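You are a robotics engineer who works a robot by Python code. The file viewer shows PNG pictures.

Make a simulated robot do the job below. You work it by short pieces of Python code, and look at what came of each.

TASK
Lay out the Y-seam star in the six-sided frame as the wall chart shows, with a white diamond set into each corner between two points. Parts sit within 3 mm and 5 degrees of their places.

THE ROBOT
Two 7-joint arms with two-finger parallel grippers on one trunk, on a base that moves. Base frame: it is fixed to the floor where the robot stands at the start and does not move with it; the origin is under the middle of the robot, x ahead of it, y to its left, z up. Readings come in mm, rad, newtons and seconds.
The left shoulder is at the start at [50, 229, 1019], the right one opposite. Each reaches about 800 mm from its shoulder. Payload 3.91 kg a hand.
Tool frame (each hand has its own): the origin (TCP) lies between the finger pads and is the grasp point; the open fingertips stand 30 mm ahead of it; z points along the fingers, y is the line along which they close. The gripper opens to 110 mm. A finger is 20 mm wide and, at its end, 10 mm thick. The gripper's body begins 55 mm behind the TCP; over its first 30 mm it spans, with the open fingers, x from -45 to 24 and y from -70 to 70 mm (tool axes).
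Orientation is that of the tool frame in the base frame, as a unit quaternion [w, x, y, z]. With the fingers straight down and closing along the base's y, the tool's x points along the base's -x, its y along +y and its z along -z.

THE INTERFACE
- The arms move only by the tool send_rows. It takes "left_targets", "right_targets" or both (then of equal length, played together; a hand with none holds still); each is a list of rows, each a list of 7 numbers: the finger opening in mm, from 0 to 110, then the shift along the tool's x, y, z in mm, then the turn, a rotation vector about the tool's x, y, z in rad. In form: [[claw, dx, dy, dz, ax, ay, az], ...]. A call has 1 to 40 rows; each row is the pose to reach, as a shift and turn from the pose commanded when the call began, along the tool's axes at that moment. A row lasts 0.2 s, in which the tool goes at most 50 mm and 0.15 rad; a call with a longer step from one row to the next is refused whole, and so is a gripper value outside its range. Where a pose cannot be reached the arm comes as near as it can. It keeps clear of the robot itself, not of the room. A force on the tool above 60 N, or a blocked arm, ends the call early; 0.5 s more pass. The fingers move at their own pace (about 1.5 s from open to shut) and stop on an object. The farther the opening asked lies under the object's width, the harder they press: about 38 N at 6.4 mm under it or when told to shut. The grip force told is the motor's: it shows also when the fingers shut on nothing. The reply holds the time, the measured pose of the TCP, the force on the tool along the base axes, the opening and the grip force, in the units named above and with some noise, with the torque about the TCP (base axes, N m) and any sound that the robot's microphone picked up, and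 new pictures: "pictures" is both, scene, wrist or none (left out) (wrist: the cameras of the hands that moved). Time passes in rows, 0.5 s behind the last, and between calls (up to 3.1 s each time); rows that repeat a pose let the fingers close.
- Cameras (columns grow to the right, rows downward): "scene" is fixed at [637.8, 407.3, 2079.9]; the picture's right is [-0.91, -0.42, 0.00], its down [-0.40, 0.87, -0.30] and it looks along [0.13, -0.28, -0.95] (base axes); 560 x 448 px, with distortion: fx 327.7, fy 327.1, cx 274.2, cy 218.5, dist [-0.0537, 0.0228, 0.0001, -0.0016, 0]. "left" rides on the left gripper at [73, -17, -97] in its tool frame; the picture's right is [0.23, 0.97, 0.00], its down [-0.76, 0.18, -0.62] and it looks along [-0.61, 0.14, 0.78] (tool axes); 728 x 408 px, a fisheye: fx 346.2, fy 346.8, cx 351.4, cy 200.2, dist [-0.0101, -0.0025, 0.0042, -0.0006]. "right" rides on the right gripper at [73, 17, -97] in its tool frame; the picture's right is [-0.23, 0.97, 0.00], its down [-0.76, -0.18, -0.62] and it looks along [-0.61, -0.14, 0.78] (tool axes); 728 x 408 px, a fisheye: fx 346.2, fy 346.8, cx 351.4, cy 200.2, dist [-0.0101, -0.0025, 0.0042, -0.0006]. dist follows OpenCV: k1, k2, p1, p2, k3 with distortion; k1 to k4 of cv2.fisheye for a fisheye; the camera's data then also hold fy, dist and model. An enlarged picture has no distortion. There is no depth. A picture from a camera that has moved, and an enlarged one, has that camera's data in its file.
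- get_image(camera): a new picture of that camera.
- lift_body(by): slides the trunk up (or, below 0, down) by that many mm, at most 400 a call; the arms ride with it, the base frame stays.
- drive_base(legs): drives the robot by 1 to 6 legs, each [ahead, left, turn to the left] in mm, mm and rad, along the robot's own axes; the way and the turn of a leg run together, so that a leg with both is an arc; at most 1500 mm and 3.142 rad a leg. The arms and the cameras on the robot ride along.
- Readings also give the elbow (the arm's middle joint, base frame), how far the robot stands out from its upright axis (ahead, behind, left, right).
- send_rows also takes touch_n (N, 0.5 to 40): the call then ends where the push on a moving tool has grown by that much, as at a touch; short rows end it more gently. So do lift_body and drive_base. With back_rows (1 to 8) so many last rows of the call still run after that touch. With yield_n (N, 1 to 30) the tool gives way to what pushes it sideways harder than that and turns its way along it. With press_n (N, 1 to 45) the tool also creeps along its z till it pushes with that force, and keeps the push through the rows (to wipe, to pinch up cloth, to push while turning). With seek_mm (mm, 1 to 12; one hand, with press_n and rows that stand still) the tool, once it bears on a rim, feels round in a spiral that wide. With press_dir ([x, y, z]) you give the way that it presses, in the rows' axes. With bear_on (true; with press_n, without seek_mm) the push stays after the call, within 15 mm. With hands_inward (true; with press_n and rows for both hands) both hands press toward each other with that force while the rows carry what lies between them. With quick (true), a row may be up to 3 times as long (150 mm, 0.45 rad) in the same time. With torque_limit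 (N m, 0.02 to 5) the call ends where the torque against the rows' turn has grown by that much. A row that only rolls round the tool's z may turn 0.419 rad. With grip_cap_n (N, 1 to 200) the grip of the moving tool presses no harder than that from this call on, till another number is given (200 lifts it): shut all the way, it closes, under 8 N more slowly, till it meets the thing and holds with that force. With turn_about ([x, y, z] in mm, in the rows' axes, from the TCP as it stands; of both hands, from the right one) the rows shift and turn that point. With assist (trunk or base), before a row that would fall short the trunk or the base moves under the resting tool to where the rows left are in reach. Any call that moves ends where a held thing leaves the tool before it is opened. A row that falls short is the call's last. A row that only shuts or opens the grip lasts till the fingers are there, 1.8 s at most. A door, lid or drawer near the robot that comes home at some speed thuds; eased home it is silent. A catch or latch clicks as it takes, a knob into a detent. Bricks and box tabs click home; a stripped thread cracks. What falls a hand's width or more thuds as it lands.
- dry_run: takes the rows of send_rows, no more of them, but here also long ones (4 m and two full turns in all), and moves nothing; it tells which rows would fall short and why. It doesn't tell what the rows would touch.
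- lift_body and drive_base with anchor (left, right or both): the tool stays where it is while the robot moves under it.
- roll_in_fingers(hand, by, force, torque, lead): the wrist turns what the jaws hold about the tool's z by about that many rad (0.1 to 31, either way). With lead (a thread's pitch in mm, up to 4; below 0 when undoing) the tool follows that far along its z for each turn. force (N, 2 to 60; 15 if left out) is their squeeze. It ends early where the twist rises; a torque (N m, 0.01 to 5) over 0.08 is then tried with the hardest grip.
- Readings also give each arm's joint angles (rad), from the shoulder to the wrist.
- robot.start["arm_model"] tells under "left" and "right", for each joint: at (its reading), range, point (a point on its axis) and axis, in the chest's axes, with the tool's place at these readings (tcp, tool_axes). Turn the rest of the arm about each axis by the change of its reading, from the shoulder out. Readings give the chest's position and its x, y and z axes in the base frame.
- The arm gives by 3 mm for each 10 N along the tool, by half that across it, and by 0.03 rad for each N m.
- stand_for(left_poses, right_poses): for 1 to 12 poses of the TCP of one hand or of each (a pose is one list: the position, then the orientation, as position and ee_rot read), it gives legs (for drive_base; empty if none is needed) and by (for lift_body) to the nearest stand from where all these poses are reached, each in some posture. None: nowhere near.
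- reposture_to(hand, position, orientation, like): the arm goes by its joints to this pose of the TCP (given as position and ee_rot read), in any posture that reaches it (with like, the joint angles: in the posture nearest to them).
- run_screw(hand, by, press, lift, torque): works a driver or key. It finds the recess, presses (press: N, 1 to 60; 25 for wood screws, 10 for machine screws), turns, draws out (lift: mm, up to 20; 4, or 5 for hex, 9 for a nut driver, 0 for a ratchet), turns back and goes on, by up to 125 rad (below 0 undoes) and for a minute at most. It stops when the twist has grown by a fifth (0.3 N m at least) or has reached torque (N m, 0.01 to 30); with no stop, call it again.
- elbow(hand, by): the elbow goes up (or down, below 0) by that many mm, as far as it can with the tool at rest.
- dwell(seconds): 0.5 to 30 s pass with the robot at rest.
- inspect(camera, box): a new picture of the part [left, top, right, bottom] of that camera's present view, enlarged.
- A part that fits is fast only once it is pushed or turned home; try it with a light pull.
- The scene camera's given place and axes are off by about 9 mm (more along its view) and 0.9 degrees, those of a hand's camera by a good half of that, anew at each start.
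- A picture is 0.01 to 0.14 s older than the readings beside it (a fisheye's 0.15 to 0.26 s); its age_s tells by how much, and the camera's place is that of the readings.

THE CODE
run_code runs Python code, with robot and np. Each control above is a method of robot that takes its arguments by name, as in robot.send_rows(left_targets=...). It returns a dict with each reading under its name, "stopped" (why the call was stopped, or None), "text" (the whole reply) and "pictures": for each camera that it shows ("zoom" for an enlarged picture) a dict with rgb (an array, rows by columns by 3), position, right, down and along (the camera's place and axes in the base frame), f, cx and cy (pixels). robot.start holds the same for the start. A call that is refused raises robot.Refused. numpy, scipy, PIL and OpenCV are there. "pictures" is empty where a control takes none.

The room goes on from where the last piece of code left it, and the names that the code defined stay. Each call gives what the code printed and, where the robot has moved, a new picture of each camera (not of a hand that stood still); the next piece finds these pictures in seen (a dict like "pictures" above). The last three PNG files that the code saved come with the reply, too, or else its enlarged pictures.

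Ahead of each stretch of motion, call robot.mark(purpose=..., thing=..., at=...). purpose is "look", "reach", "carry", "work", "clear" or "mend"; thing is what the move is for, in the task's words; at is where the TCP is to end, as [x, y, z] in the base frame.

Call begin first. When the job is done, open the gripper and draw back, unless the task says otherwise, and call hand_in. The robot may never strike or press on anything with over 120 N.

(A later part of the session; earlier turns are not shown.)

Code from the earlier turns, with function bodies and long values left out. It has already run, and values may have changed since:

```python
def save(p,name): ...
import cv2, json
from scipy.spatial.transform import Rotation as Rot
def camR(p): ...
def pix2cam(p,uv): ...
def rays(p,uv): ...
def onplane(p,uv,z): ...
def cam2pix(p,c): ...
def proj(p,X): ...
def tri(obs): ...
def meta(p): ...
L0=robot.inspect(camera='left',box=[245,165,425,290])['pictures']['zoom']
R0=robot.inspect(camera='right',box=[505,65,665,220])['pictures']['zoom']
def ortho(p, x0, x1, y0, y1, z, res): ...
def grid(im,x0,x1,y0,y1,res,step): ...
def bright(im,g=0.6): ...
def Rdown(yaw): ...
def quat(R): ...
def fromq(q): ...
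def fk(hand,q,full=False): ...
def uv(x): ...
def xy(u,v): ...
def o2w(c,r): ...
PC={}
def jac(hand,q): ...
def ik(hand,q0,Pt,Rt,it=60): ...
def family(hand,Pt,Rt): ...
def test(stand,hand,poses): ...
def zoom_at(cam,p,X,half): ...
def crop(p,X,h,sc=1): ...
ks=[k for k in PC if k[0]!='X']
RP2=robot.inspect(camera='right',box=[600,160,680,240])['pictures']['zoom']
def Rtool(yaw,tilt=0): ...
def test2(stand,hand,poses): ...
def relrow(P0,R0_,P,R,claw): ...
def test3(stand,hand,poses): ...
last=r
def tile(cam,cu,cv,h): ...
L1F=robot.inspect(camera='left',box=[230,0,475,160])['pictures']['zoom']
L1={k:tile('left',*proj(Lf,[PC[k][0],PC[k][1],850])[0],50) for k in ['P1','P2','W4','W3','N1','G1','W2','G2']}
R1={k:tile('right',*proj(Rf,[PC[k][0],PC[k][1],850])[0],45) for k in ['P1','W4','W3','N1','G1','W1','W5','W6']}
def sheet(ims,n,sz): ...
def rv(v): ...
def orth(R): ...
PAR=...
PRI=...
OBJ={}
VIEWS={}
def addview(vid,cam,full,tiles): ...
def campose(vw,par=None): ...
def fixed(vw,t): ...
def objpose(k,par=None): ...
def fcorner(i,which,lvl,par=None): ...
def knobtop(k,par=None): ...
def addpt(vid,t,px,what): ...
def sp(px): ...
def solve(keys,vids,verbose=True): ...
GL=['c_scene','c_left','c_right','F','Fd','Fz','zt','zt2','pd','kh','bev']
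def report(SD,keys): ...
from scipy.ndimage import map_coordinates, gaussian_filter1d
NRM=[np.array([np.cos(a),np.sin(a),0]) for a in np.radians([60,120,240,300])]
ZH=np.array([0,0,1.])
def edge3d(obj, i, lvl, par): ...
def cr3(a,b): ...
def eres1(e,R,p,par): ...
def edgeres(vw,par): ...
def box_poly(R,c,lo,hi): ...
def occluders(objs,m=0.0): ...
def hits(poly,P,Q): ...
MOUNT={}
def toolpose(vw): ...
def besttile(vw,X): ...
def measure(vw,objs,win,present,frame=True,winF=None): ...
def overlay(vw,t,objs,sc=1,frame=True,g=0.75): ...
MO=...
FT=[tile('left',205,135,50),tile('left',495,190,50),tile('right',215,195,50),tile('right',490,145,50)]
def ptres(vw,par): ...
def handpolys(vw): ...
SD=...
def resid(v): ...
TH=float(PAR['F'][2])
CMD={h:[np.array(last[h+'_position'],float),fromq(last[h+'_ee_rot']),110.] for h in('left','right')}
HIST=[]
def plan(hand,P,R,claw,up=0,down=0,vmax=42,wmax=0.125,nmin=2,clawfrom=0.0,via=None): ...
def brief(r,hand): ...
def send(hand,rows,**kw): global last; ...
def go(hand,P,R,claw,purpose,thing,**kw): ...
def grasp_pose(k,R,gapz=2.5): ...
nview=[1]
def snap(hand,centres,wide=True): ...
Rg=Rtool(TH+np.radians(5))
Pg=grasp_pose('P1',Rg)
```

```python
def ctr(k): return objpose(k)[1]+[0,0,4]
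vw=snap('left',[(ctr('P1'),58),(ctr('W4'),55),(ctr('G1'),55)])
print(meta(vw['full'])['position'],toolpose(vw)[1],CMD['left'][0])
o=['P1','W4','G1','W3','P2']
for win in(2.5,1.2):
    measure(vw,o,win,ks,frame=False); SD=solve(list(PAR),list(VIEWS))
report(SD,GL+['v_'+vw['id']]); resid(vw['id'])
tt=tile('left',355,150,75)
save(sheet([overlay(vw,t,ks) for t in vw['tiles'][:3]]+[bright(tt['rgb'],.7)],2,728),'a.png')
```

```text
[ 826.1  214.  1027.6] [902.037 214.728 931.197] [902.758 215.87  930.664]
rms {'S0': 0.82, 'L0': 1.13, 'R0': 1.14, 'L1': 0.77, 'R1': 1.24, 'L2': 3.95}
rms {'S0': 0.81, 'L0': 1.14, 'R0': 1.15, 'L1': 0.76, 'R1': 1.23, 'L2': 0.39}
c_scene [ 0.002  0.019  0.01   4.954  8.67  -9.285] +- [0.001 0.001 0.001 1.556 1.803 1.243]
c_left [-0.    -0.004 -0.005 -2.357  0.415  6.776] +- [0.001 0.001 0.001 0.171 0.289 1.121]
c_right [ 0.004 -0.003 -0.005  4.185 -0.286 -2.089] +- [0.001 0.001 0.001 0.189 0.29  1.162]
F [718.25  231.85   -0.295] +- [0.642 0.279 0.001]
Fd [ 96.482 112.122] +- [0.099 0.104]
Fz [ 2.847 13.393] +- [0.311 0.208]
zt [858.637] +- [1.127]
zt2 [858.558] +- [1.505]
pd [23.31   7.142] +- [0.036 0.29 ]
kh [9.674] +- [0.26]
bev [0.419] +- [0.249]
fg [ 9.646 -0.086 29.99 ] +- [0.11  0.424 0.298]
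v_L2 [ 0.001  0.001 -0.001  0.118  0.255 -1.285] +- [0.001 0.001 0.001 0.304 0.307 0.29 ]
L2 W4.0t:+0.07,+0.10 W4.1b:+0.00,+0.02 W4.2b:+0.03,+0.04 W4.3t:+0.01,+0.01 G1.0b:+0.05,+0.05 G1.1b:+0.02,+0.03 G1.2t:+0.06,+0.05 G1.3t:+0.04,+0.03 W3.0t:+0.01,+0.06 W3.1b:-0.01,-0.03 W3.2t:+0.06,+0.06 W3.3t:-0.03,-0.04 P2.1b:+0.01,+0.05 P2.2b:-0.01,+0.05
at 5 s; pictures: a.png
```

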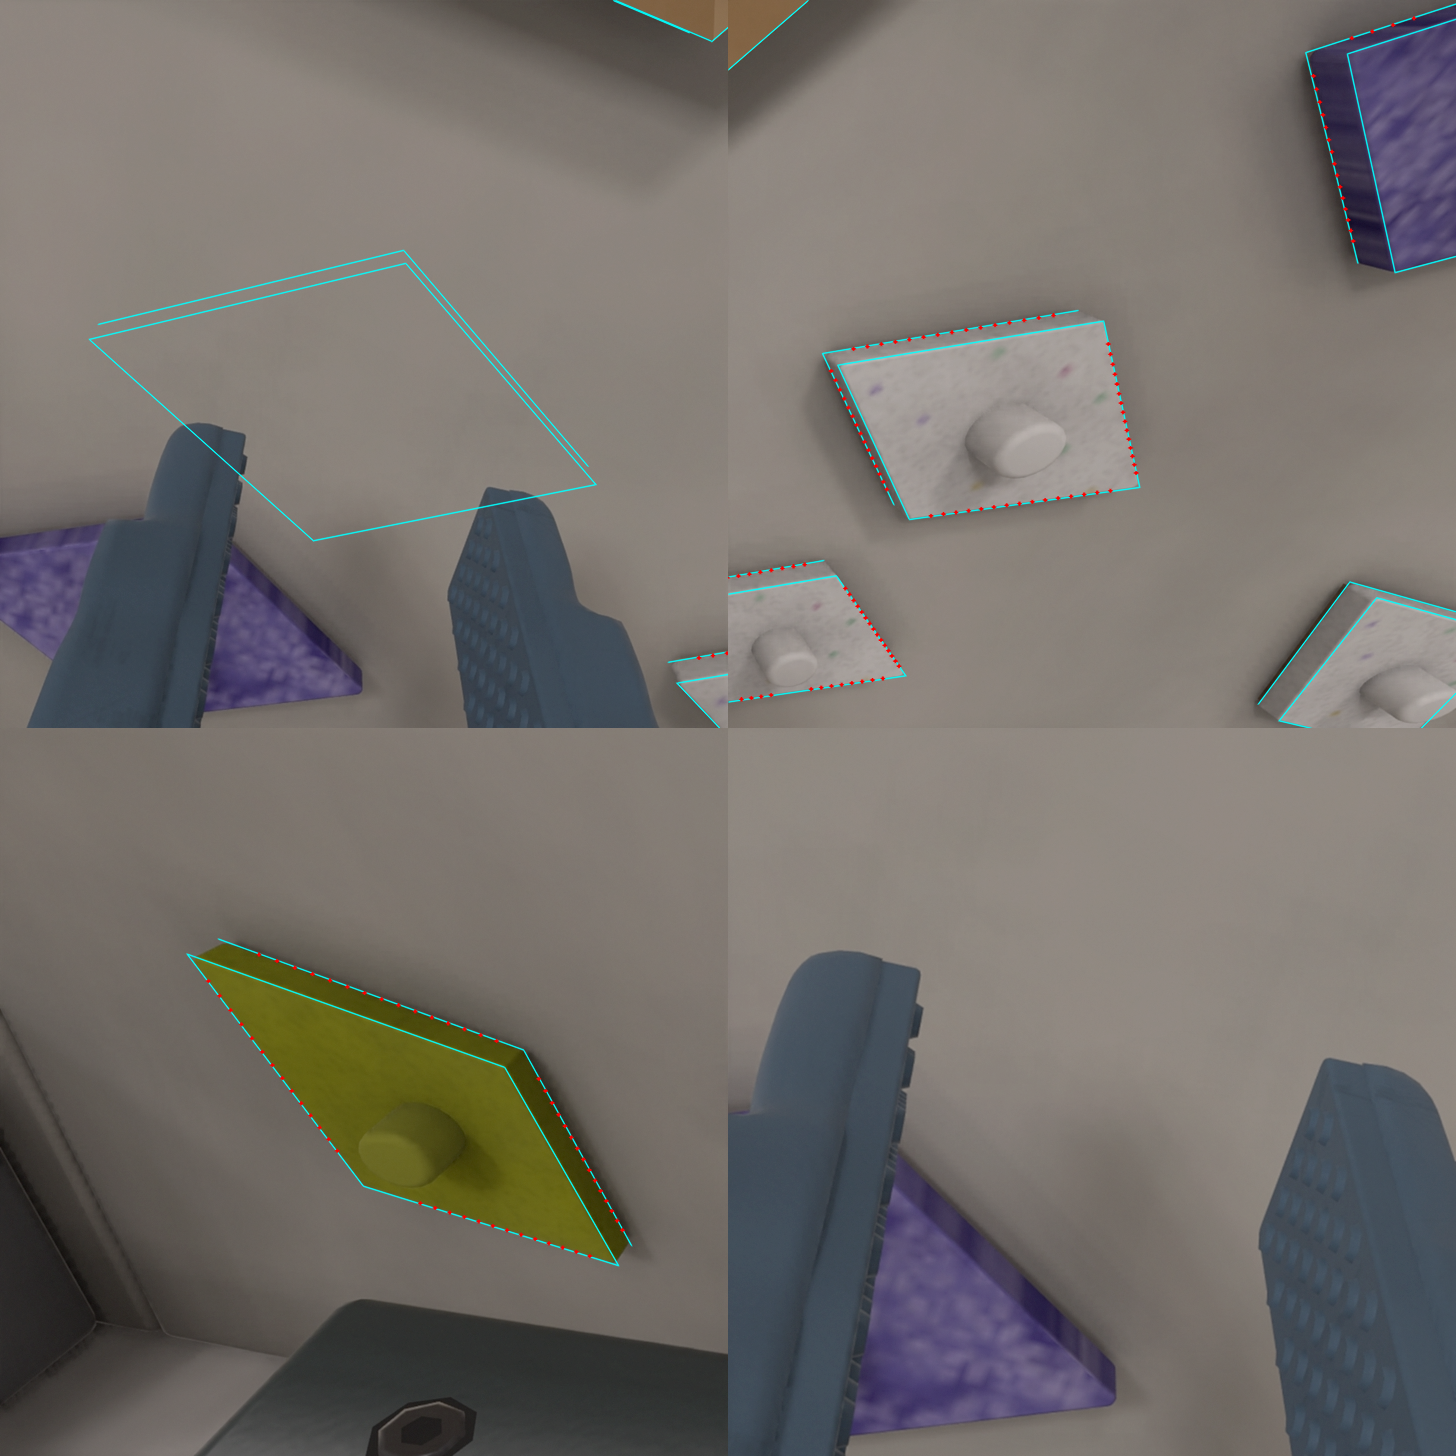

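```python
l=robot.get_image(camera='left')['pictures']['left']
save(cv2.resize(bright(np.vstack([vw['full']['rgb'],l['rgb']]),0.8),None,fx=1.3,fy=1.3,interpolation=cv2.INTER_CUBIC),'a.png')
z=robot.inspect(camera='scene',box=[110,180,330,400])['pictures']['zoom']
save(cv2.resize(z['rgb'],None,fx=2,fy=2,interpolation=cv2.INTER_CUBIC),'b.png')
print(last['text'])
```

```text
time: 5.1
left_position: [902.4, 214.2, 931.0]
left_ee_rot: [0.001, 0.104, 0.995, -0.001]
left_force: [0.6, 0.0, -0.1]
left_torque: [-0.02, -0.02, -0.01]
left_finger_gap: 34.3
left_grasp_force: 0.0
left_joint angles: [2.056, 0.574, -1.998, 1.442, -1.152, 1.484, -2.307]
left_elbow: [733.6, 464.9, 1137.1]
right_position: [785.5, -61.6, 1176.2]
right_ee_rot: [0.0, 0.141, 0.99, 0.0]
right_force: [1.0, -0.1, -0.4]
right_torque: [-0.02, 0.01, -0.02]
right_finger_gap: 109.9
right_grasp_force: 0.0
right_joint angles: [2.332, 0.201, -1.787, 0.853, -0.953, 2.012, -2.429]
right_elbow: [536.9, -156.8, 1226.7]
left joints allow a turn about the tool's z of: [0.698, -5.411]
trunk travel left (down, up): [-239.0, 264.0]
robot x, y, heading: [345.7, 181.6, -0.281]
stands out: [570.0, 295.0, 455.0, 341.0]
chest position: [348.0, 179.3, 1018.7]
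chest axes: [[0.9606, -0.2781, 0.0], [0.2781, 0.9606, 0.0], [0.0, 0.0, 1.0]]
at 5 s; pictures: a.png, b.png
```

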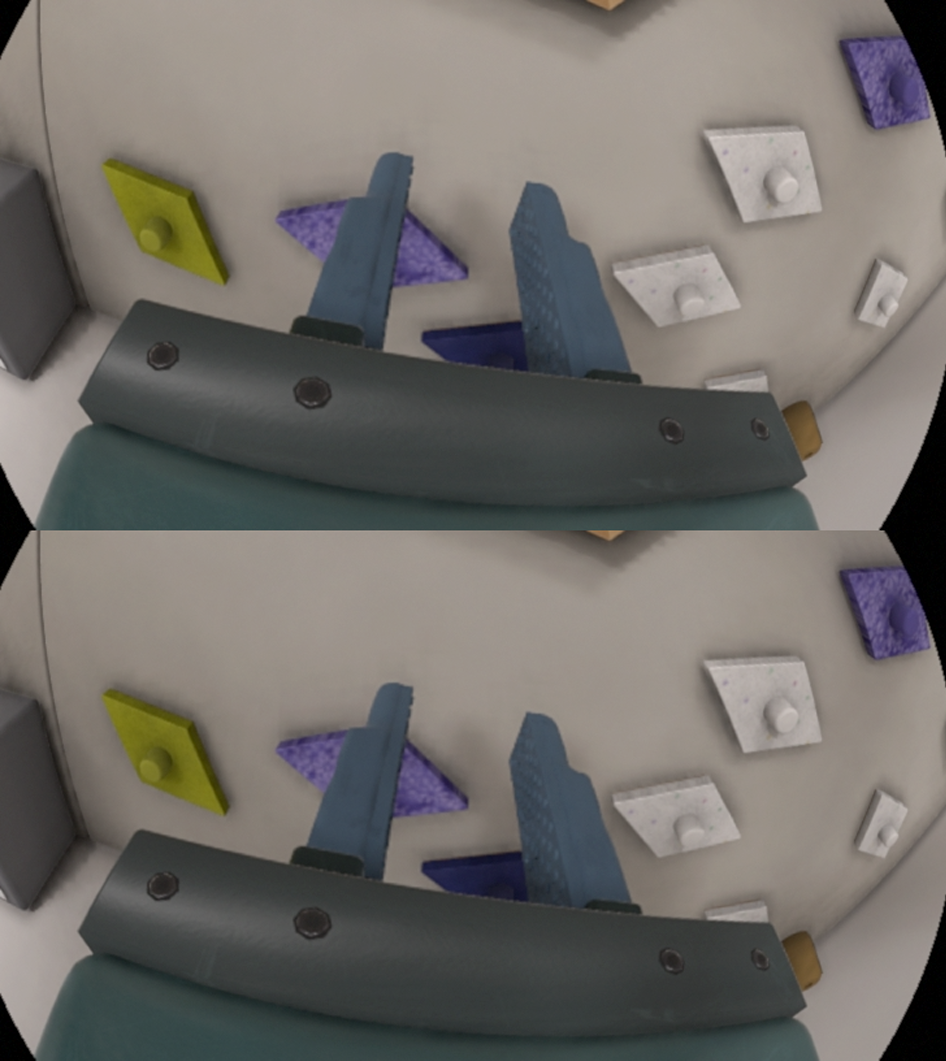

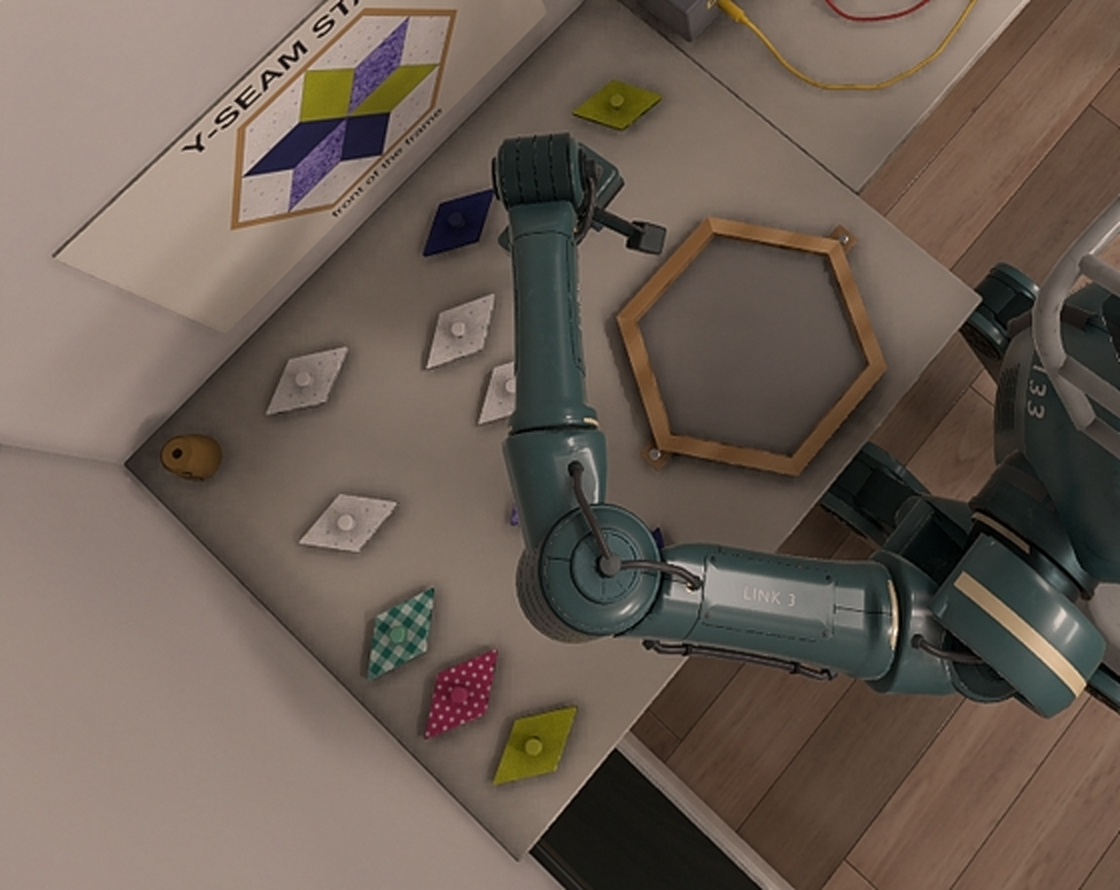

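```python
CUR={k:k for k in PC}
def newobj(k,name,val,surf,sd=None):
    PAR[name]=np.array(val,float); OBJ[name]=surf; PRI[name]=(PAR[name].copy(),np.array(sd if sd is not None else [10,10,.1],float)); CUR[k]=name
def present(): return list(CUR.values())
a,b=onplane(fixed(vw,vw['full']),[(213,168),(359,213)],PAR['zt'][0]+7); d=b-a
newobj('P1','P1b',[*((a+b)/2)[:2],np.arctan2(d[1],d[0])],'zt'); print(PAR['P1b'],PAR['P1'])
vw['tiles'].append(tile('left',287,187,85))
for win in(2.5,1.2):
    measure(vw,['P1b'],win,present(),frame=False); SD=solve(['P1b'],[vw['id']])
print(PAR['P1b'],SD); resid(vw['id'])
def knob_overlay(vw,t,k,r,h):
    im=overlay(vw,t,[k],frame=False); R,p=objpose(k); f=fixed(vw,t); an=np.linspace(0,2*np.pi,60)
    for z in(PAR['pd'][1],PAR['pd'][1]+h):
        px=proj(f,p+np.c_[r*np.cos(an),r*np.sin(an),np.full(60,z)]@R.T); cv2.polylines(im,[np.round(px*16).astype(np.int32)],True,(255,255,0),1,cv2.LINE_AA,4)
    return im
ims=[overlay(vw,vw['tiles'][-1],['P1b'])]
for k in('W4','W3','G1'):
    c=proj(fixed(vw,vw['full']),ctr(k)+[0,0,9])[0]; ims.append(knob_overlay(vw,tile('left',*c,25),k,8,12))
save(sheet(ims,2,600),'a.png')
save(bright(tile('left',455,20,45)['rgb'],.6),'b.png')
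```

```text
[949.646 176.296   1.218] [901.455 215.474   1.3  ]
rms {'L2': 0.35}
rms {'L2': 0.35}
[950.63  176.176   1.228] {'P1b': array([0.074, 0.106, 0.002])}
L2 W4.0t:+0.07,+0.10 W4.1b:+0.00,+0.02 W4.2b:+0.03,+0.04 W4.3t:+0.01,+0.01 G1.0b:+0.05,+0.05 G1.1b:+0.02,+0.03 G1.2t:+0.06,+0.05 G1.3t:+0.04,+0.03 W3.0t:+0.01,+0.06 W3.1b:-0.01,-0.03 W3.2t:+0.06,+0.06 W3.3t:-0.03,-0.04 P2.1b:+0.01,+0.05 P2.2b:-0.01,+0.05 P1b.0b:+0.00,+0.02 P1b.1b:+0.01,+0.04 P1b.2t:+0.02,+0.04 P1b.3t:+0.01,+0.02
at 5 s; pictures: a.png, b.png
```

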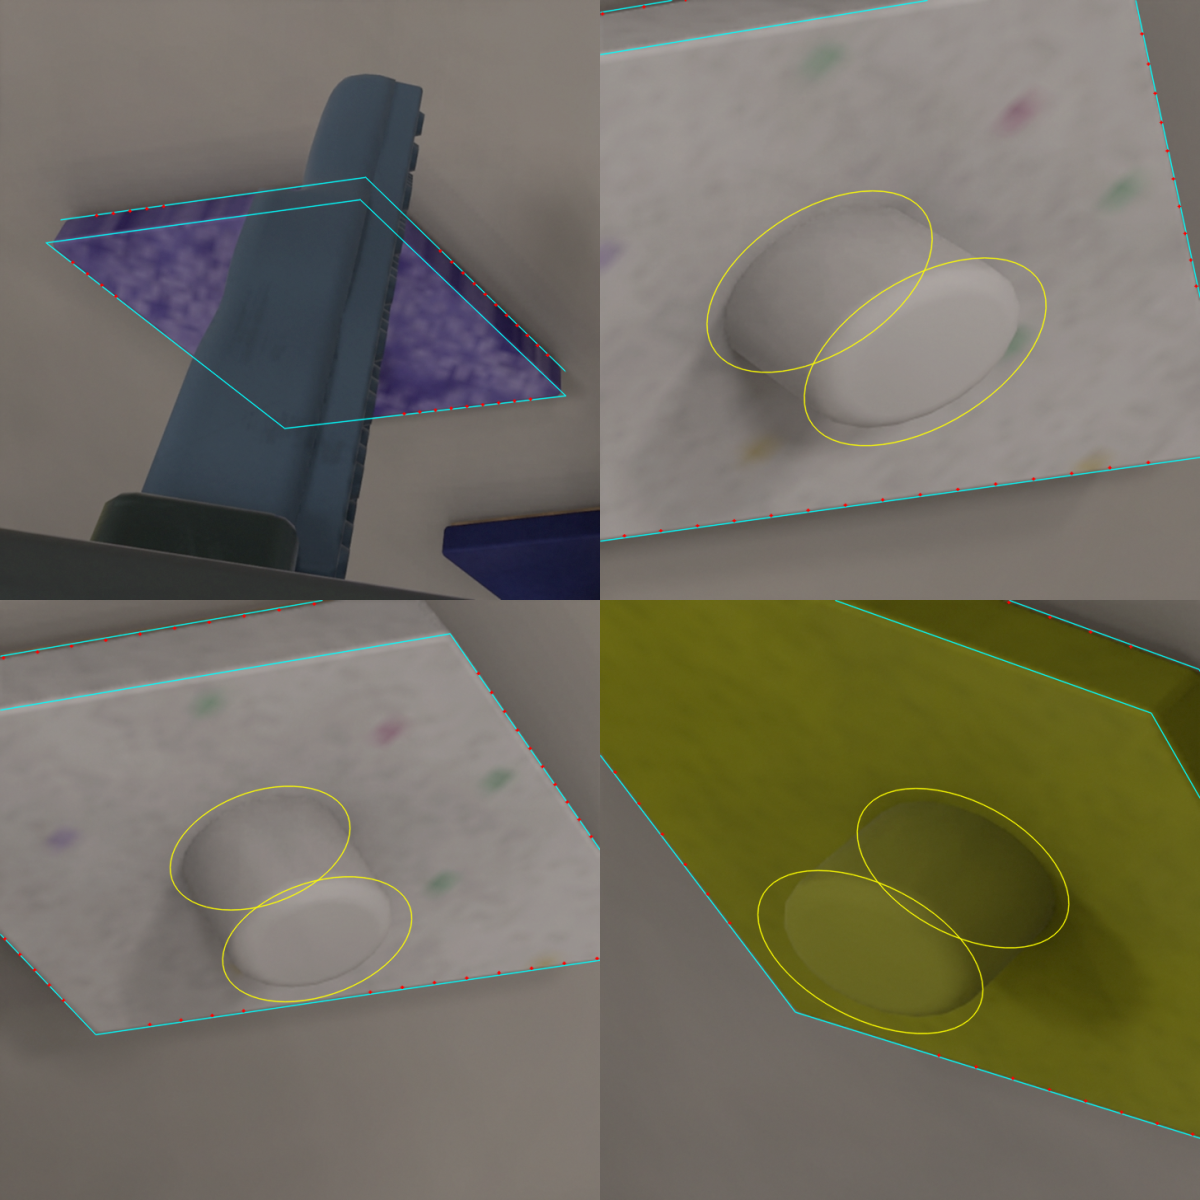

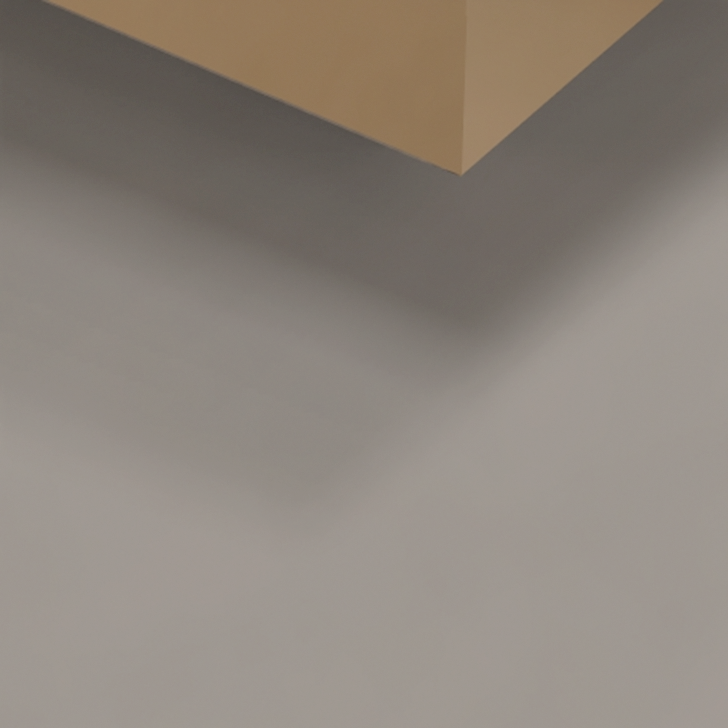

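```python
PAR['kh']=np.array([11.]); PRI['kh']=(np.array([11.]),np.array([.1]))
for v in VIEWS.values():
    v['pts']=[p for p in v['pts'] if p[1][0]=='T']
    for e in v['obs']:
        if e['obj']=='Fi' or (e['obj']=='Fo' and e['lvl']==0): e['s']=0.6
VS=np.array([.0012]*3+[.6]*3)
for k in PRI:
    if k.startswith('v_'): PRI[k]=(np.zeros(6),VS)
_addview=addview
def addview(vid,cam,full,tiles):
    v=_addview(vid,cam,full,tiles)
    if cam!='scene': PRI['v_'+vid]=(np.zeros(6),VS)
    return v
for px,sx,sy in [((193,240),1,-1),((596,329),1,1),((529,503),-1,1)]: addpt(vw['id'],tt,px,('T',sx,sy,34.2))
SD=solve(list(PAR),list(VIEWS)); report(SD,GL+[k for k in PAR if k.startswith('v_')])
def bias(vw):
    Rt,pt=toolpose(vw); return vw['cmd'][0]-pt,(vw['cmd'][1]*Rot.from_matrix(Rt).inv())
b,bR=bias(vw); print(b,bR.as_rotvec())
Rg=Rtool(TH+np.radians(3)); Pg=grasp_pose('P1b',Rg,3.0)
r=go('left',Pg+b,Rg,30,'reach','purple diamond',down=36,vmax=30)
```

```text
rms {'S0': 0.82, 'L0': 0.61, 'R0': 0.56, 'L1': 0.74, 'R1': 0.93, 'L2': 0.39}
c_scene [ 0.002  0.018  0.01   6.5    8.49  -9.656] +- [0.002 0.001 0.001 1.709 2.177 1.372]
c_left [-0.001 -0.004 -0.005 -2.368  0.648  4.801] +- [0.001 0.001 0.001 0.172 0.261 0.609]
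c_right [ 0.004 -0.003 -0.004  4.232 -0.076 -3.887] +- [0.001 0.001 0.001 0.216 0.273 0.589]
F [717.656 232.056  -0.295] +- [0.469 0.371 0.002]
Fd [ 96.461 112.043] +- [0.18  0.146]
Fz [ 2.549 13.162] +- [0.635 0.221]
zt [860.857] +- [0.803]
zt2 [860.645] +- [1.34]
pd [23.281  7.215] +- [0.042 0.293]
kh [11.] +- [0.1]
bev [0.48] +- [0.25]
fg [ 9.734  0.648 30.003] +- [0.079 0.175 0.298]
v_L0 [-0.    -0.     0.     0.749  0.262 -0.12 ] +- [0.001 0.001 0.001 0.511 0.511 0.486]
v_R0 [-0.001 -0.001  0.001  0.449 -0.66  -0.049] +- [0.001 0.001 0.001 0.476 0.479 0.48 ]
v_L1 [-0.    -0.001  0.001  0.152 -0.186  0.834] +- [0.001 0.001 0.001 0.377 0.393 0.367]
v_R1 [ 0.     0.001 -0.001 -1.322  0.17   0.373] +- [0.001 0.001 0.001 0.405 0.402 0.428]
v_L2 [ 0.     0.001 -0.001  0.227  0.377 -1.05 ] +- [0.001 0.001 0.001 0.428 0.417 0.411]
[0.556 0.759 0.565] [0.    0.001 0.001]
t 6.8 stop None pos [948.4, 177.3, 902.2] err [-1.7  0.2  0.6] rot err [-0.002  0.     0.   ] F [0.0, -0.3, -0.5] gap 30.3 0.1
   q [1.916, 0.393, -1.972, 1.124, -1.168, 1.48, -2.454] elbow uv [603. 607.] 1110.6 chest [348.0, 179.2, 1018.7] {"left joints allow a turn about the tool's z of": [0.524, -5.585]}
at 7 s; pictures: scene, left
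```

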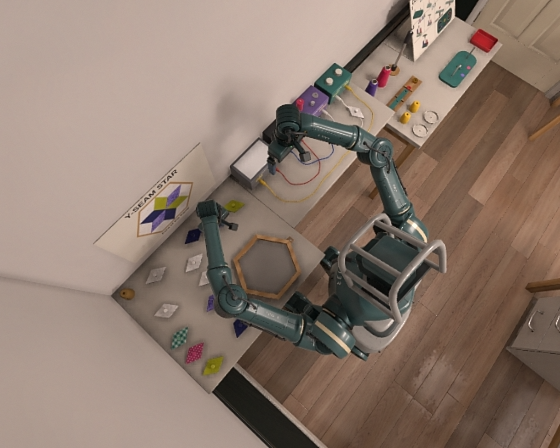

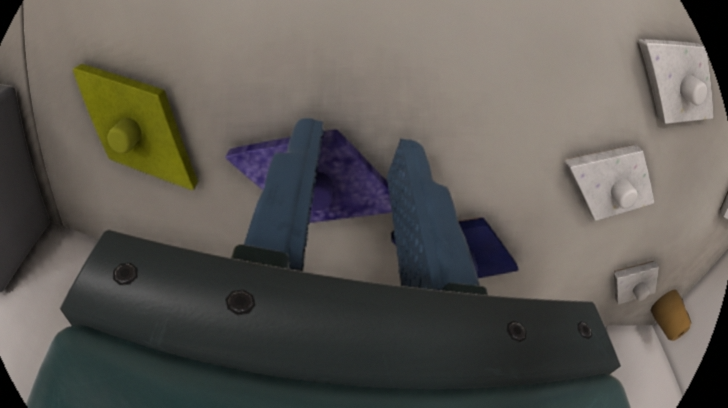

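```python
vw=snap('left',[(ctr('P1b'),70),(ctr('W3'),55),(ctr('G1'),55)])
print(toolpose(vw)[1],CMD['left'][0],PAR['P1b'])
for win in(2.5,1.2):
    measure(vw,['W4','G1','W3'],win,present(),frame=False); SD=solve(['v_'+vw['id']],[vw['id']])
print(PAR['v_'+vw['id']]); resid(vw['id'])
save(sheet([overlay(vw,t,present()) for t in vw['tiles'][:2]],2,728),'a.png')
r=robot.get_image(camera='right')['pictures']['right']
save(cv2.resize(bright(np.vstack([vw['full']['rgb'],r['rgb']]),0.8),None,fx=1.3,fy=1.3,interpolation=cv2.INTER_CUBIC),'b.png')
```

```text
[947.704 176.213 903.393] [950.133 177.092 901.637] [949.577 176.333   1.227]
rms {'L3': 12.46}
rms {'L3': 2.69}
[ 0.002 -0.001  0.     1.627  0.747  1.696]
L3 W4.2b:+0.04,+0.03 W4.3t:-0.02,-0.01 G1.0b:-0.01,-0.02 G1.1b:+0.01,+0.02 G1.2t:+0.01,+0.02 G1.3t:-0.02,-0.01 W3.0t:-0.06,-0.03 W3.1b:-0.02,+0.01 W3.2b:-0.93,-0.93 W3.3t:+0.01,-0.01
at 7 s; pictures: a.png, b.png
```

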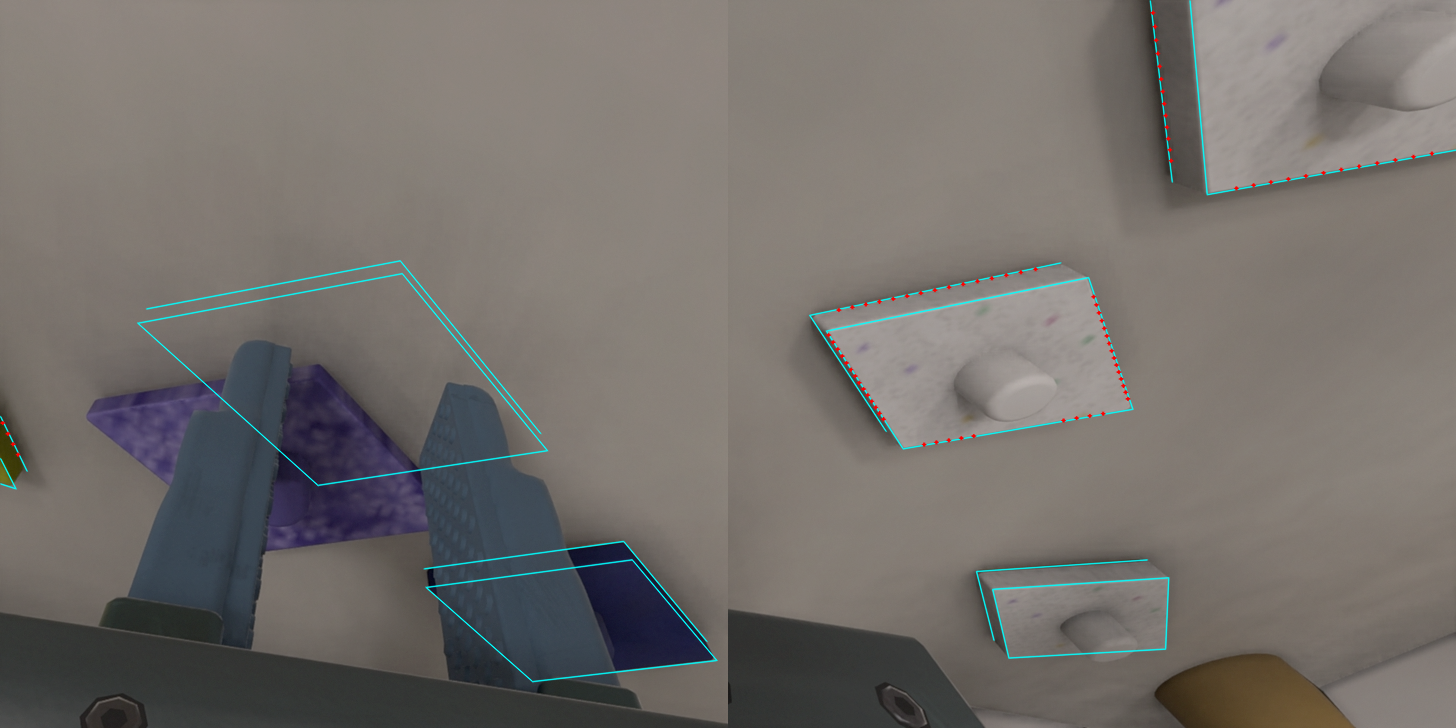

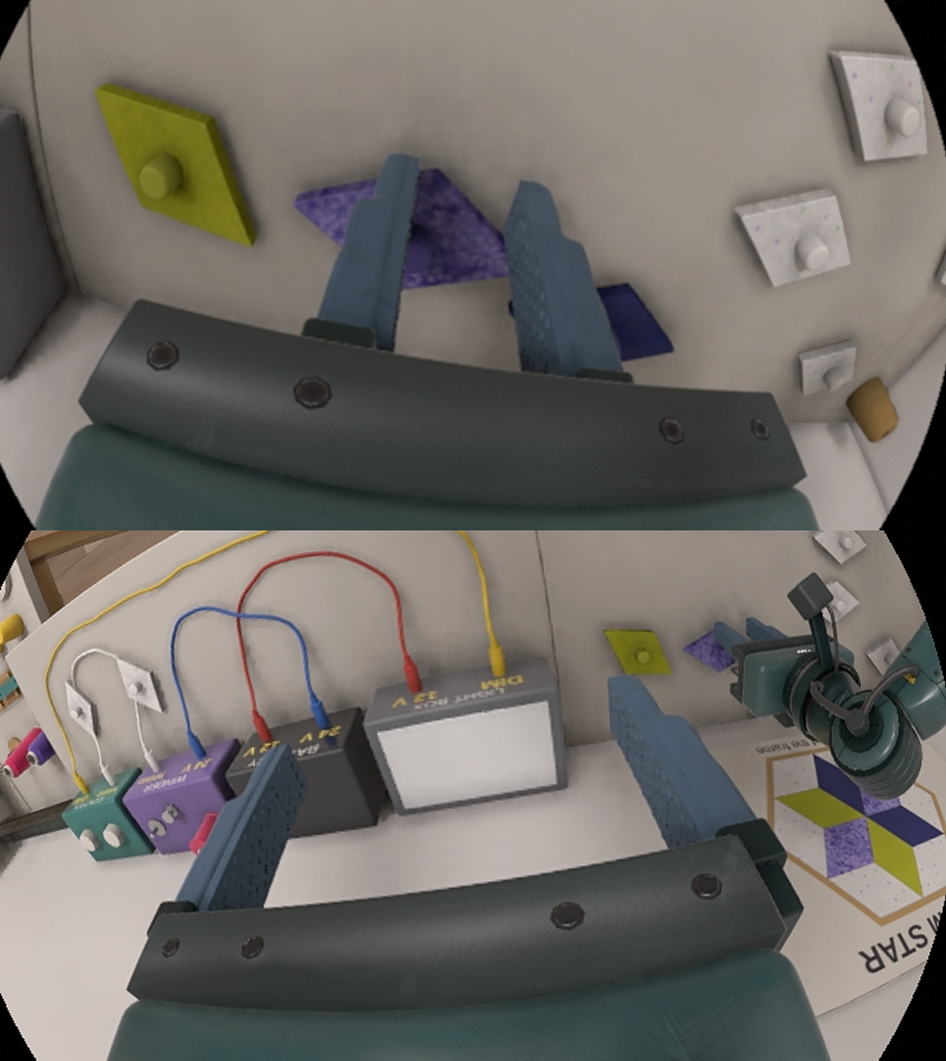

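```python
f=fixed(vw,vw['tiles'][0]); a,b=onplane(f,[(84,414),(316,382)],PAR['zt'][0]+7.2); d=b-a; print(np.linalg.norm(d))
yaw=np.arctan2(d[1],d[0])-np.radians(30); c=a[:2]+46.6*np.array([np.cos(yaw),np.sin(yaw)])
newobj('P1','P1c',[*c,yaw],'zt'); print(PAR['P1c'])
for win in(2.5,1.2):
    measure(vw,['P1c','W4','G1','W3','W1','N1'],win,present(),frame=False); SD=solve(list(PAR),list(VIEWS))
report(SD,GL+[k for k in PAR if k.startswith('v_')]+['P1c']); resid(vw['id'])
Rt,pt=toolpose(vw); print('plate top centre in tool',Rt.T@(objpose('P1c')[1]+[0,0,PAR['pd'][1]]-pt),'uv',uv(PAR['P1c']),bias(vw)[0])
save(overlay(vw,vw['tiles'][0],present()),'a.png')
```

```text
52.188012189487985
[972.253 159.656   1.192]
rms {'S0': 0.81, 'L0': 0.57, 'R0': 0.56, 'L1': 0.74, 'R1': 0.92, 'L2': 0.41, 'L3': 2.62}
rms {'S0': 0.81, 'L0': 0.57, 'R0': 0.57, 'L1': 0.74, 'R1': 0.9, 'L2': 0.41, 'L3': 1.85}
c_scene [ 0.002  0.019  0.01   6.239  7.951 -8.916] +- [0.002 0.001 0.001 1.677 2.101 1.261]
c_left [ 0.    -0.004 -0.005 -2.405  0.769  4.806] +- [0.001 0.001 0.001 0.151 0.249 0.608]
c_right [ 0.004 -0.003 -0.004  4.261 -0.078 -3.83 ] +- [0.001 0.001 0.001 0.213 0.273 0.588]
F [717.222 231.811  -0.296] +- [0.422 0.328 0.002]
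Fd [ 96.402 112.013] +- [0.17 0.13]
Fz [ 2.659 13.165] +- [0.628 0.211]
zt [860.59] +- [0.737]
zt2 [860.826] +- [1.274]
pd [23.266  7.054] +- [0.038 0.257]
kh [11.] +- [0.1]
bev [0.371] +- [0.225]
fg [ 9.729  0.643 30.002] +- [0.079 0.175 0.298]
v_L0 [-0.    -0.     0.     0.709  0.161 -0.174] +- [0.001 0.001 0.001 0.507 0.506 0.479]
v_R0 [-0.001 -0.001  0.001  0.248 -0.703 -0.162] +- [0.001 0.001 0.001 0.469 0.472 0.477]
v_L1 [-0.001 -0.001  0.    -0.091 -0.314  0.445] +- [0.001 0.001 0.001 0.349 0.365 0.345]
v_R1 [ 0.001  0.001 -0.001 -1.652  0.07   0.043] +- [0.001 0.001 0.001 0.383 0.38  0.412]
v_L2 [ 0.     0.001 -0.001 -0.186  0.155 -1.459] +- [0.001 0.001 0.001 0.351 0.358 0.335]
v_L3 [ 0.001 -0.001  0.     1.23   0.603  1.297] +- [0.001 0.001 0.001 0.37  0.367 0.349]
P1c [971.222 158.859   1.211] +- [0.541 0.377 0.003]
L3 P1c.0b:+0.01,+0.00 P1c.1b:+0.00,+0.01 P1c.2t:+0.02,+0.01 P1c.3t:-0.02,+0.02 W4.2b:+0.02,+0.03 W4.3t:-0.01,+0.00 G1.0b:+0.01,+0.01 G1.1b:-0.01,+0.01 G1.2t:+0.02,+0.03 G1.3t:-0.01,+0.00 W3.0t:-0.09,-0.06 W3.1b:-0.02,+0.00 W3.2b:-0.89,-0.91 W3.3t:-0.03,-0.06 W1.0t:+0.02,+0.01 W1.1b:-0.04,-0.08 W1.2b:-0.01,+0.01 W1.3t:+0.00,-0.01 N1.0b:-0.03,+0.03 N1.3t:-0.03,-0.06
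plate top centre in tool [-26.03  -12.223  37.013] uv [882.932 434.673] [ 1.146  0.143 -3.091]
at 7 s; pictures: a.png
```

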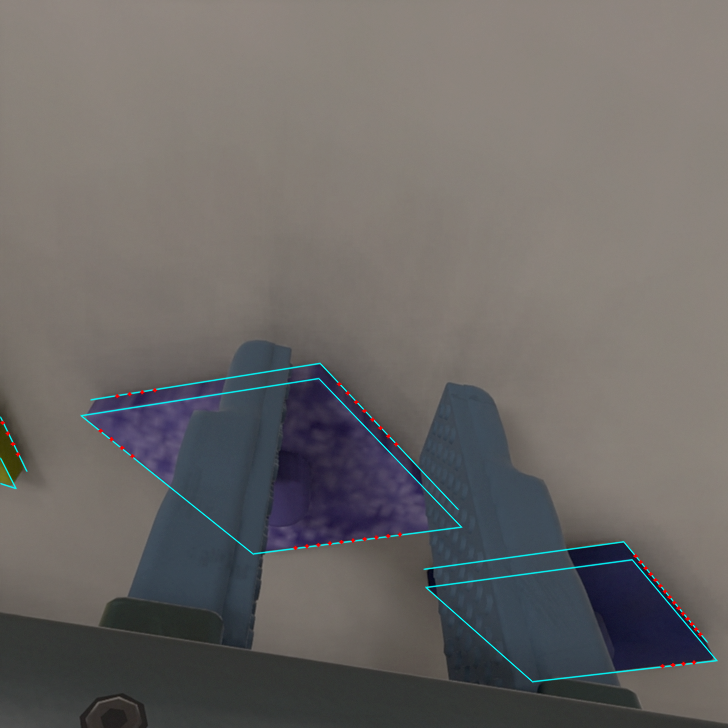

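```python
vl=vw
vr=snap('right',[(ctr('G1'),60),(ctr('W5'),60),(ctr('W6'),60),(ctr('W4'),60),(ctr('P1c'),70)],wide=False)
print(vr['p'],VIEWS['R1']['p'],seen['left']['position'],vl['p'])
for win in(2.5,1.2):
    measure(vr,['G1','W5','W6','W4'],win,present(),frame=False); SD=solve(['v_'+vr['id']],[vr['id']])
print(campose(vr)[1],campose(VIEWS['R1'])[1],SD); resid(vr['id'])
t=vr['tiles'][4]; im=overlay(vr,t,present(),sc=2); f=fixed(vr,t); Rt,pt=toolpose(vl)
for sy in(-1,1):
    Q=np.array([[10,sy*15.5,0],[10,sy*15.5,30],[10,sy*25,30],[-10,sy*25,30],[-10,sy*15.5,30],[10,sy*15.5,30]])@Rt.T+pt
    cv2.polylines(im,[np.round(((proj(f,Q)+.5)*2-.5)*16).astype(np.int32)],False,(255,255,0),1,cv2.LINE_AA,4)
save(im,'a.png')
for h,c,r_ in HIST:
    P,RT=fk('left',r_['left_joint angles']); A=np.array(r_['chest axes']); print(np.array(r_['chest position'])+A.T@P,r_['left_position'],c[0])
```

```text
[ 721.5  -25.2 1272.6] [ 721.3  -25.2 1272.4] [ 872.3  178.  1000.2] [ 872.3  178.  1000.2]
rms {'R4': 3.56}
rms {'R4': 0.65}
[ 721.006  -19.346 1275.019] [ 719.594  -20.216 1275.389] {'v_R4': array([0.   , 0.001, 0.   , 0.322, 0.163, 0.102])}
R4 G1.0t:-0.00,+0.04 G1.1b:-0.11,-0.10 G1.2b:+0.06,+0.08 G1.3t:+0.12,+0.12 W5.0b:+0.06,+0.11 W5.1b:+0.02,+0.07 W5.2t:-0.00,+0.03 W5.3t:-0.07,-0.03 W6.0t:+0.08,+0.13 W6.1t:+0.05,-0.02 W6.2b:+0.01,+0.11 W6.3b:+0.03,-0.03 W4.0t:+0.08,+0.11 W4.1b:+0.17,+0.21 W4.2b:-0.05,-0.06 W4.3t:-0.26,-0.26
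[902.272 214.649 930.133] [902.4, 214.2, 931.0] [902.758 215.87  930.664]
[949.556 175.821 901.795] [948.4, 177.3, 902.2] [950.133 177.092 901.637]
at 7 s; pictures: a.png
```

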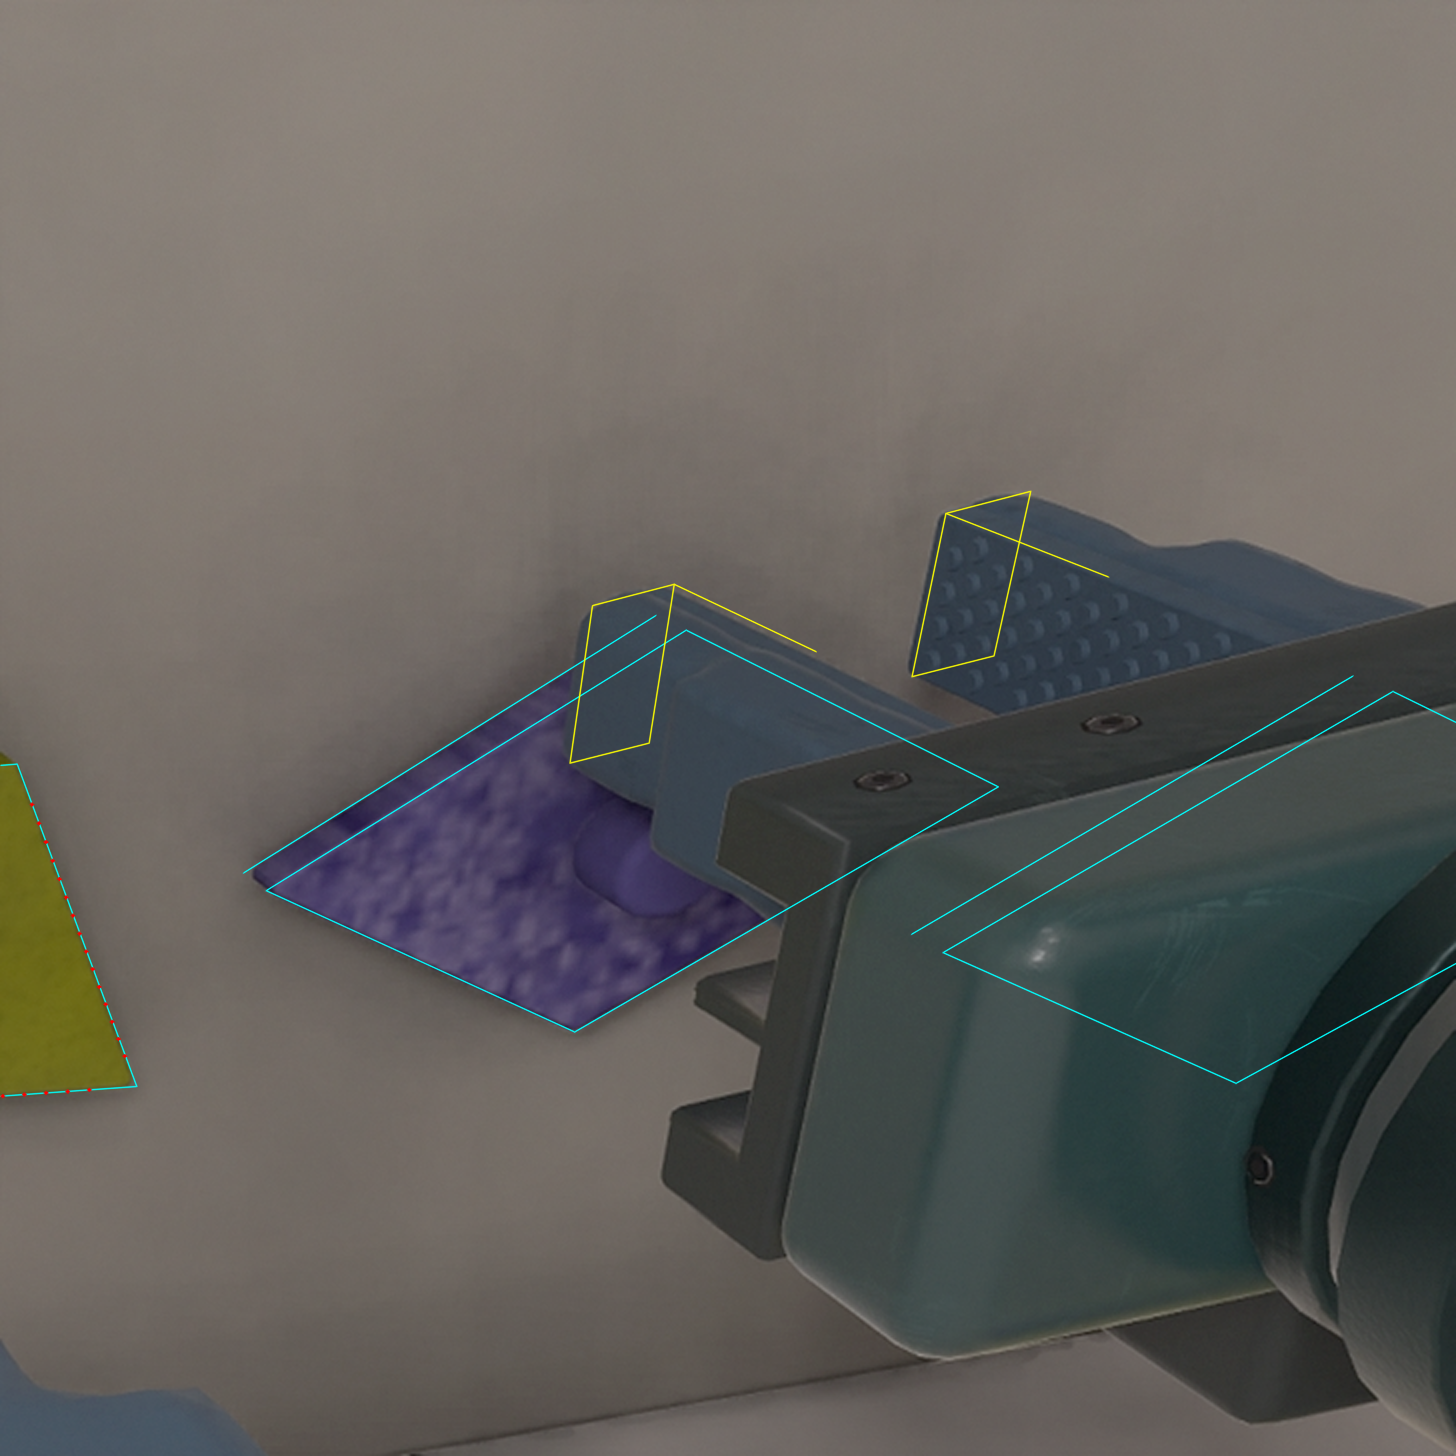

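```python
for k in('v_L1','v_R1','v_L3'): PRI[k]=(np.zeros(6),np.array([.003]*3+[3.]*3))
SD=solve(list(PAR),list(VIEWS)); report(SD,GL+[k for k in PAR if k.startswith('v_')]+['P1c'])
from scipy.special import comb
def plan(hand,P,R,claw,up=0,down=0,vmax=42,wmax=0.125,nmin=2,clawfrom=0.0,via=None,tail=(0.03,0.003)):
    P0,Q0,c0=CMD[hand]; P=np.array(P,float); nv=len(via or [])
    cp=[P0]+([P0+[0,0,up]]*2 if up else [])+[np.array(v,float) for v in (via or [])]+([P+[0,0,down]]*2 if down else [])+[P]
    rp=[0]+([0,0] if up else [])+list(np.linspace(0,1,nv+2)[1:-1])+([1,1] if down else [])+[1]
    t=np.linspace(0,1,1200); n=len(cp)-1; Bm=np.array([comb(n,i)*t**i*(1-t)**(n-i) for i in range(n+1)]).T
    X=Bm@np.array(cp); f=Bm@np.array(rp,float); w=(R*Q0.inv()).as_rotvec()
    cost=np.r_[0,np.cumsum(np.maximum(np.linalg.norm(np.diff(X,axis=0),axis=1)/vmax,np.diff(f)*np.linalg.norm(w)/wmax)+1e-9)]
    T=cost[-1]; N=max(nmin,int(np.ceil(T+2))); sp_=np.r_[np.minimum(1,np.minimum(np.arange(N)+.5,N-np.arange(N)-.5)/2),tail]; s=np.cumsum(sp_)/sp_.sum()*T
    return [relrow(P0,Q0,[np.interp(si,cost,X[:,j]) for j in range(3)],Rot.from_rotvec(w*np.interp(si,cost,f))*Q0,claw if (k+1)/N>clawfrom else c0) for k,si in enumerate(s)]
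b,bR=bias(VIEWS['L2']); print(b)
Pg=grasp_pose('P1c',Rg,2.5); print(Pg+b,CMD['left'][0])
P0=CMD['left'][0]; Pt=Pg+b
r=go('left',Pt,Rg,34,'reach','purple diamond',via=[P0+Rg.apply([-8,-12,-2])],vmax=20)
```

```text
rms {'S0': 0.86, 'L0': 0.58, 'R0': 0.56, 'L1': 0.75, 'R1': 0.92, 'L2': 0.39, 'L3': 1.84, 'R4': 0.31}
c_scene [  0.002   0.017   0.011   8.446   7.898 -10.408] +- [0.002 0.001 0.001 1.65  2.164 1.452]
c_left [-0.    -0.004 -0.004 -2.372  0.691  4.705] +- [0.001 0.001 0.001 0.185 0.272 0.61 ]
c_right [ 0.004 -0.003 -0.004  4.312 -0.049 -3.908] +- [0.001 0.001 0.001 0.217 0.284 0.589]
F [717.491 231.873  -0.296] +- [0.514 0.429 0.002]
Fd [ 96.483 112.058] +- [0.185 0.154]
Fz [ 2.456 13.104] +- [0.631 0.21 ]
zt [861.373] +- [0.811]
zt2 [860.763] +- [1.204]
pd [23.29   7.108] +- [0.042 0.25 ]
kh [11.] +- [0.1]
bev [0.39] +- [0.22]
fg [ 9.741  0.669 30.005] +- [0.079 0.175 0.298]
v_L0 [-0.    -0.001  0.     0.646  0.225  0.168] +- [0.001 0.001 0.001 0.524 0.521 0.502]
v_R0 [-0.001 -0.001  0.001  0.161 -0.799  0.11 ] +- [0.001 0.001 0.001 0.484 0.483 0.485]
v_L1 [-0.001 -0.001  0.    -0.095 -0.448  1.33 ] +- [0.001 0.001 0.001 0.509 0.554 0.475]
v_R1 [ 0.001  0.    -0.001 -1.992 -0.33   0.636] +- [0.001 0.001 0.001 0.514 0.463 0.433]
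v_L2 [ 0.     0.    -0.     0.16   0.127 -0.589] +- [0.001 0.001 0.001 0.483 0.457 0.446]
v_L3 [ 0.002 -0.     0.     1.764  0.45   2.224] +- [0.001 0.001 0.001 0.548 0.522 0.478]
v_R4 [ 0.     0.001 -0.001 -0.681  0.441  0.127] +- [0.001 0.001 0.001 0.455 0.421 0.43 ]
P1c [971.739 158.733   1.211] +- [0.689 0.489 0.003]
[0.606 1.039 0.091]
[972.345 159.772 901.072] [950.133 177.092 901.637]
t 8.2 stop None pos [971.4, 160.1, 900.8] err [-0.9  0.3 -0.3] rot err [-0.002  0.     0.   ] F [0.1, 0.3, -0.4] gap 34.3 0.1
   q [1.866, 0.288, -1.957, 0.918, -1.162, 1.513, -2.539] elbow uv [618. 579.] 1099.7 chest [348.0, 179.3, 1018.7] {"left joints allow a turn about the tool's z of": [0.349, -5.585]}
at 8 s; pictures: scene, left
```

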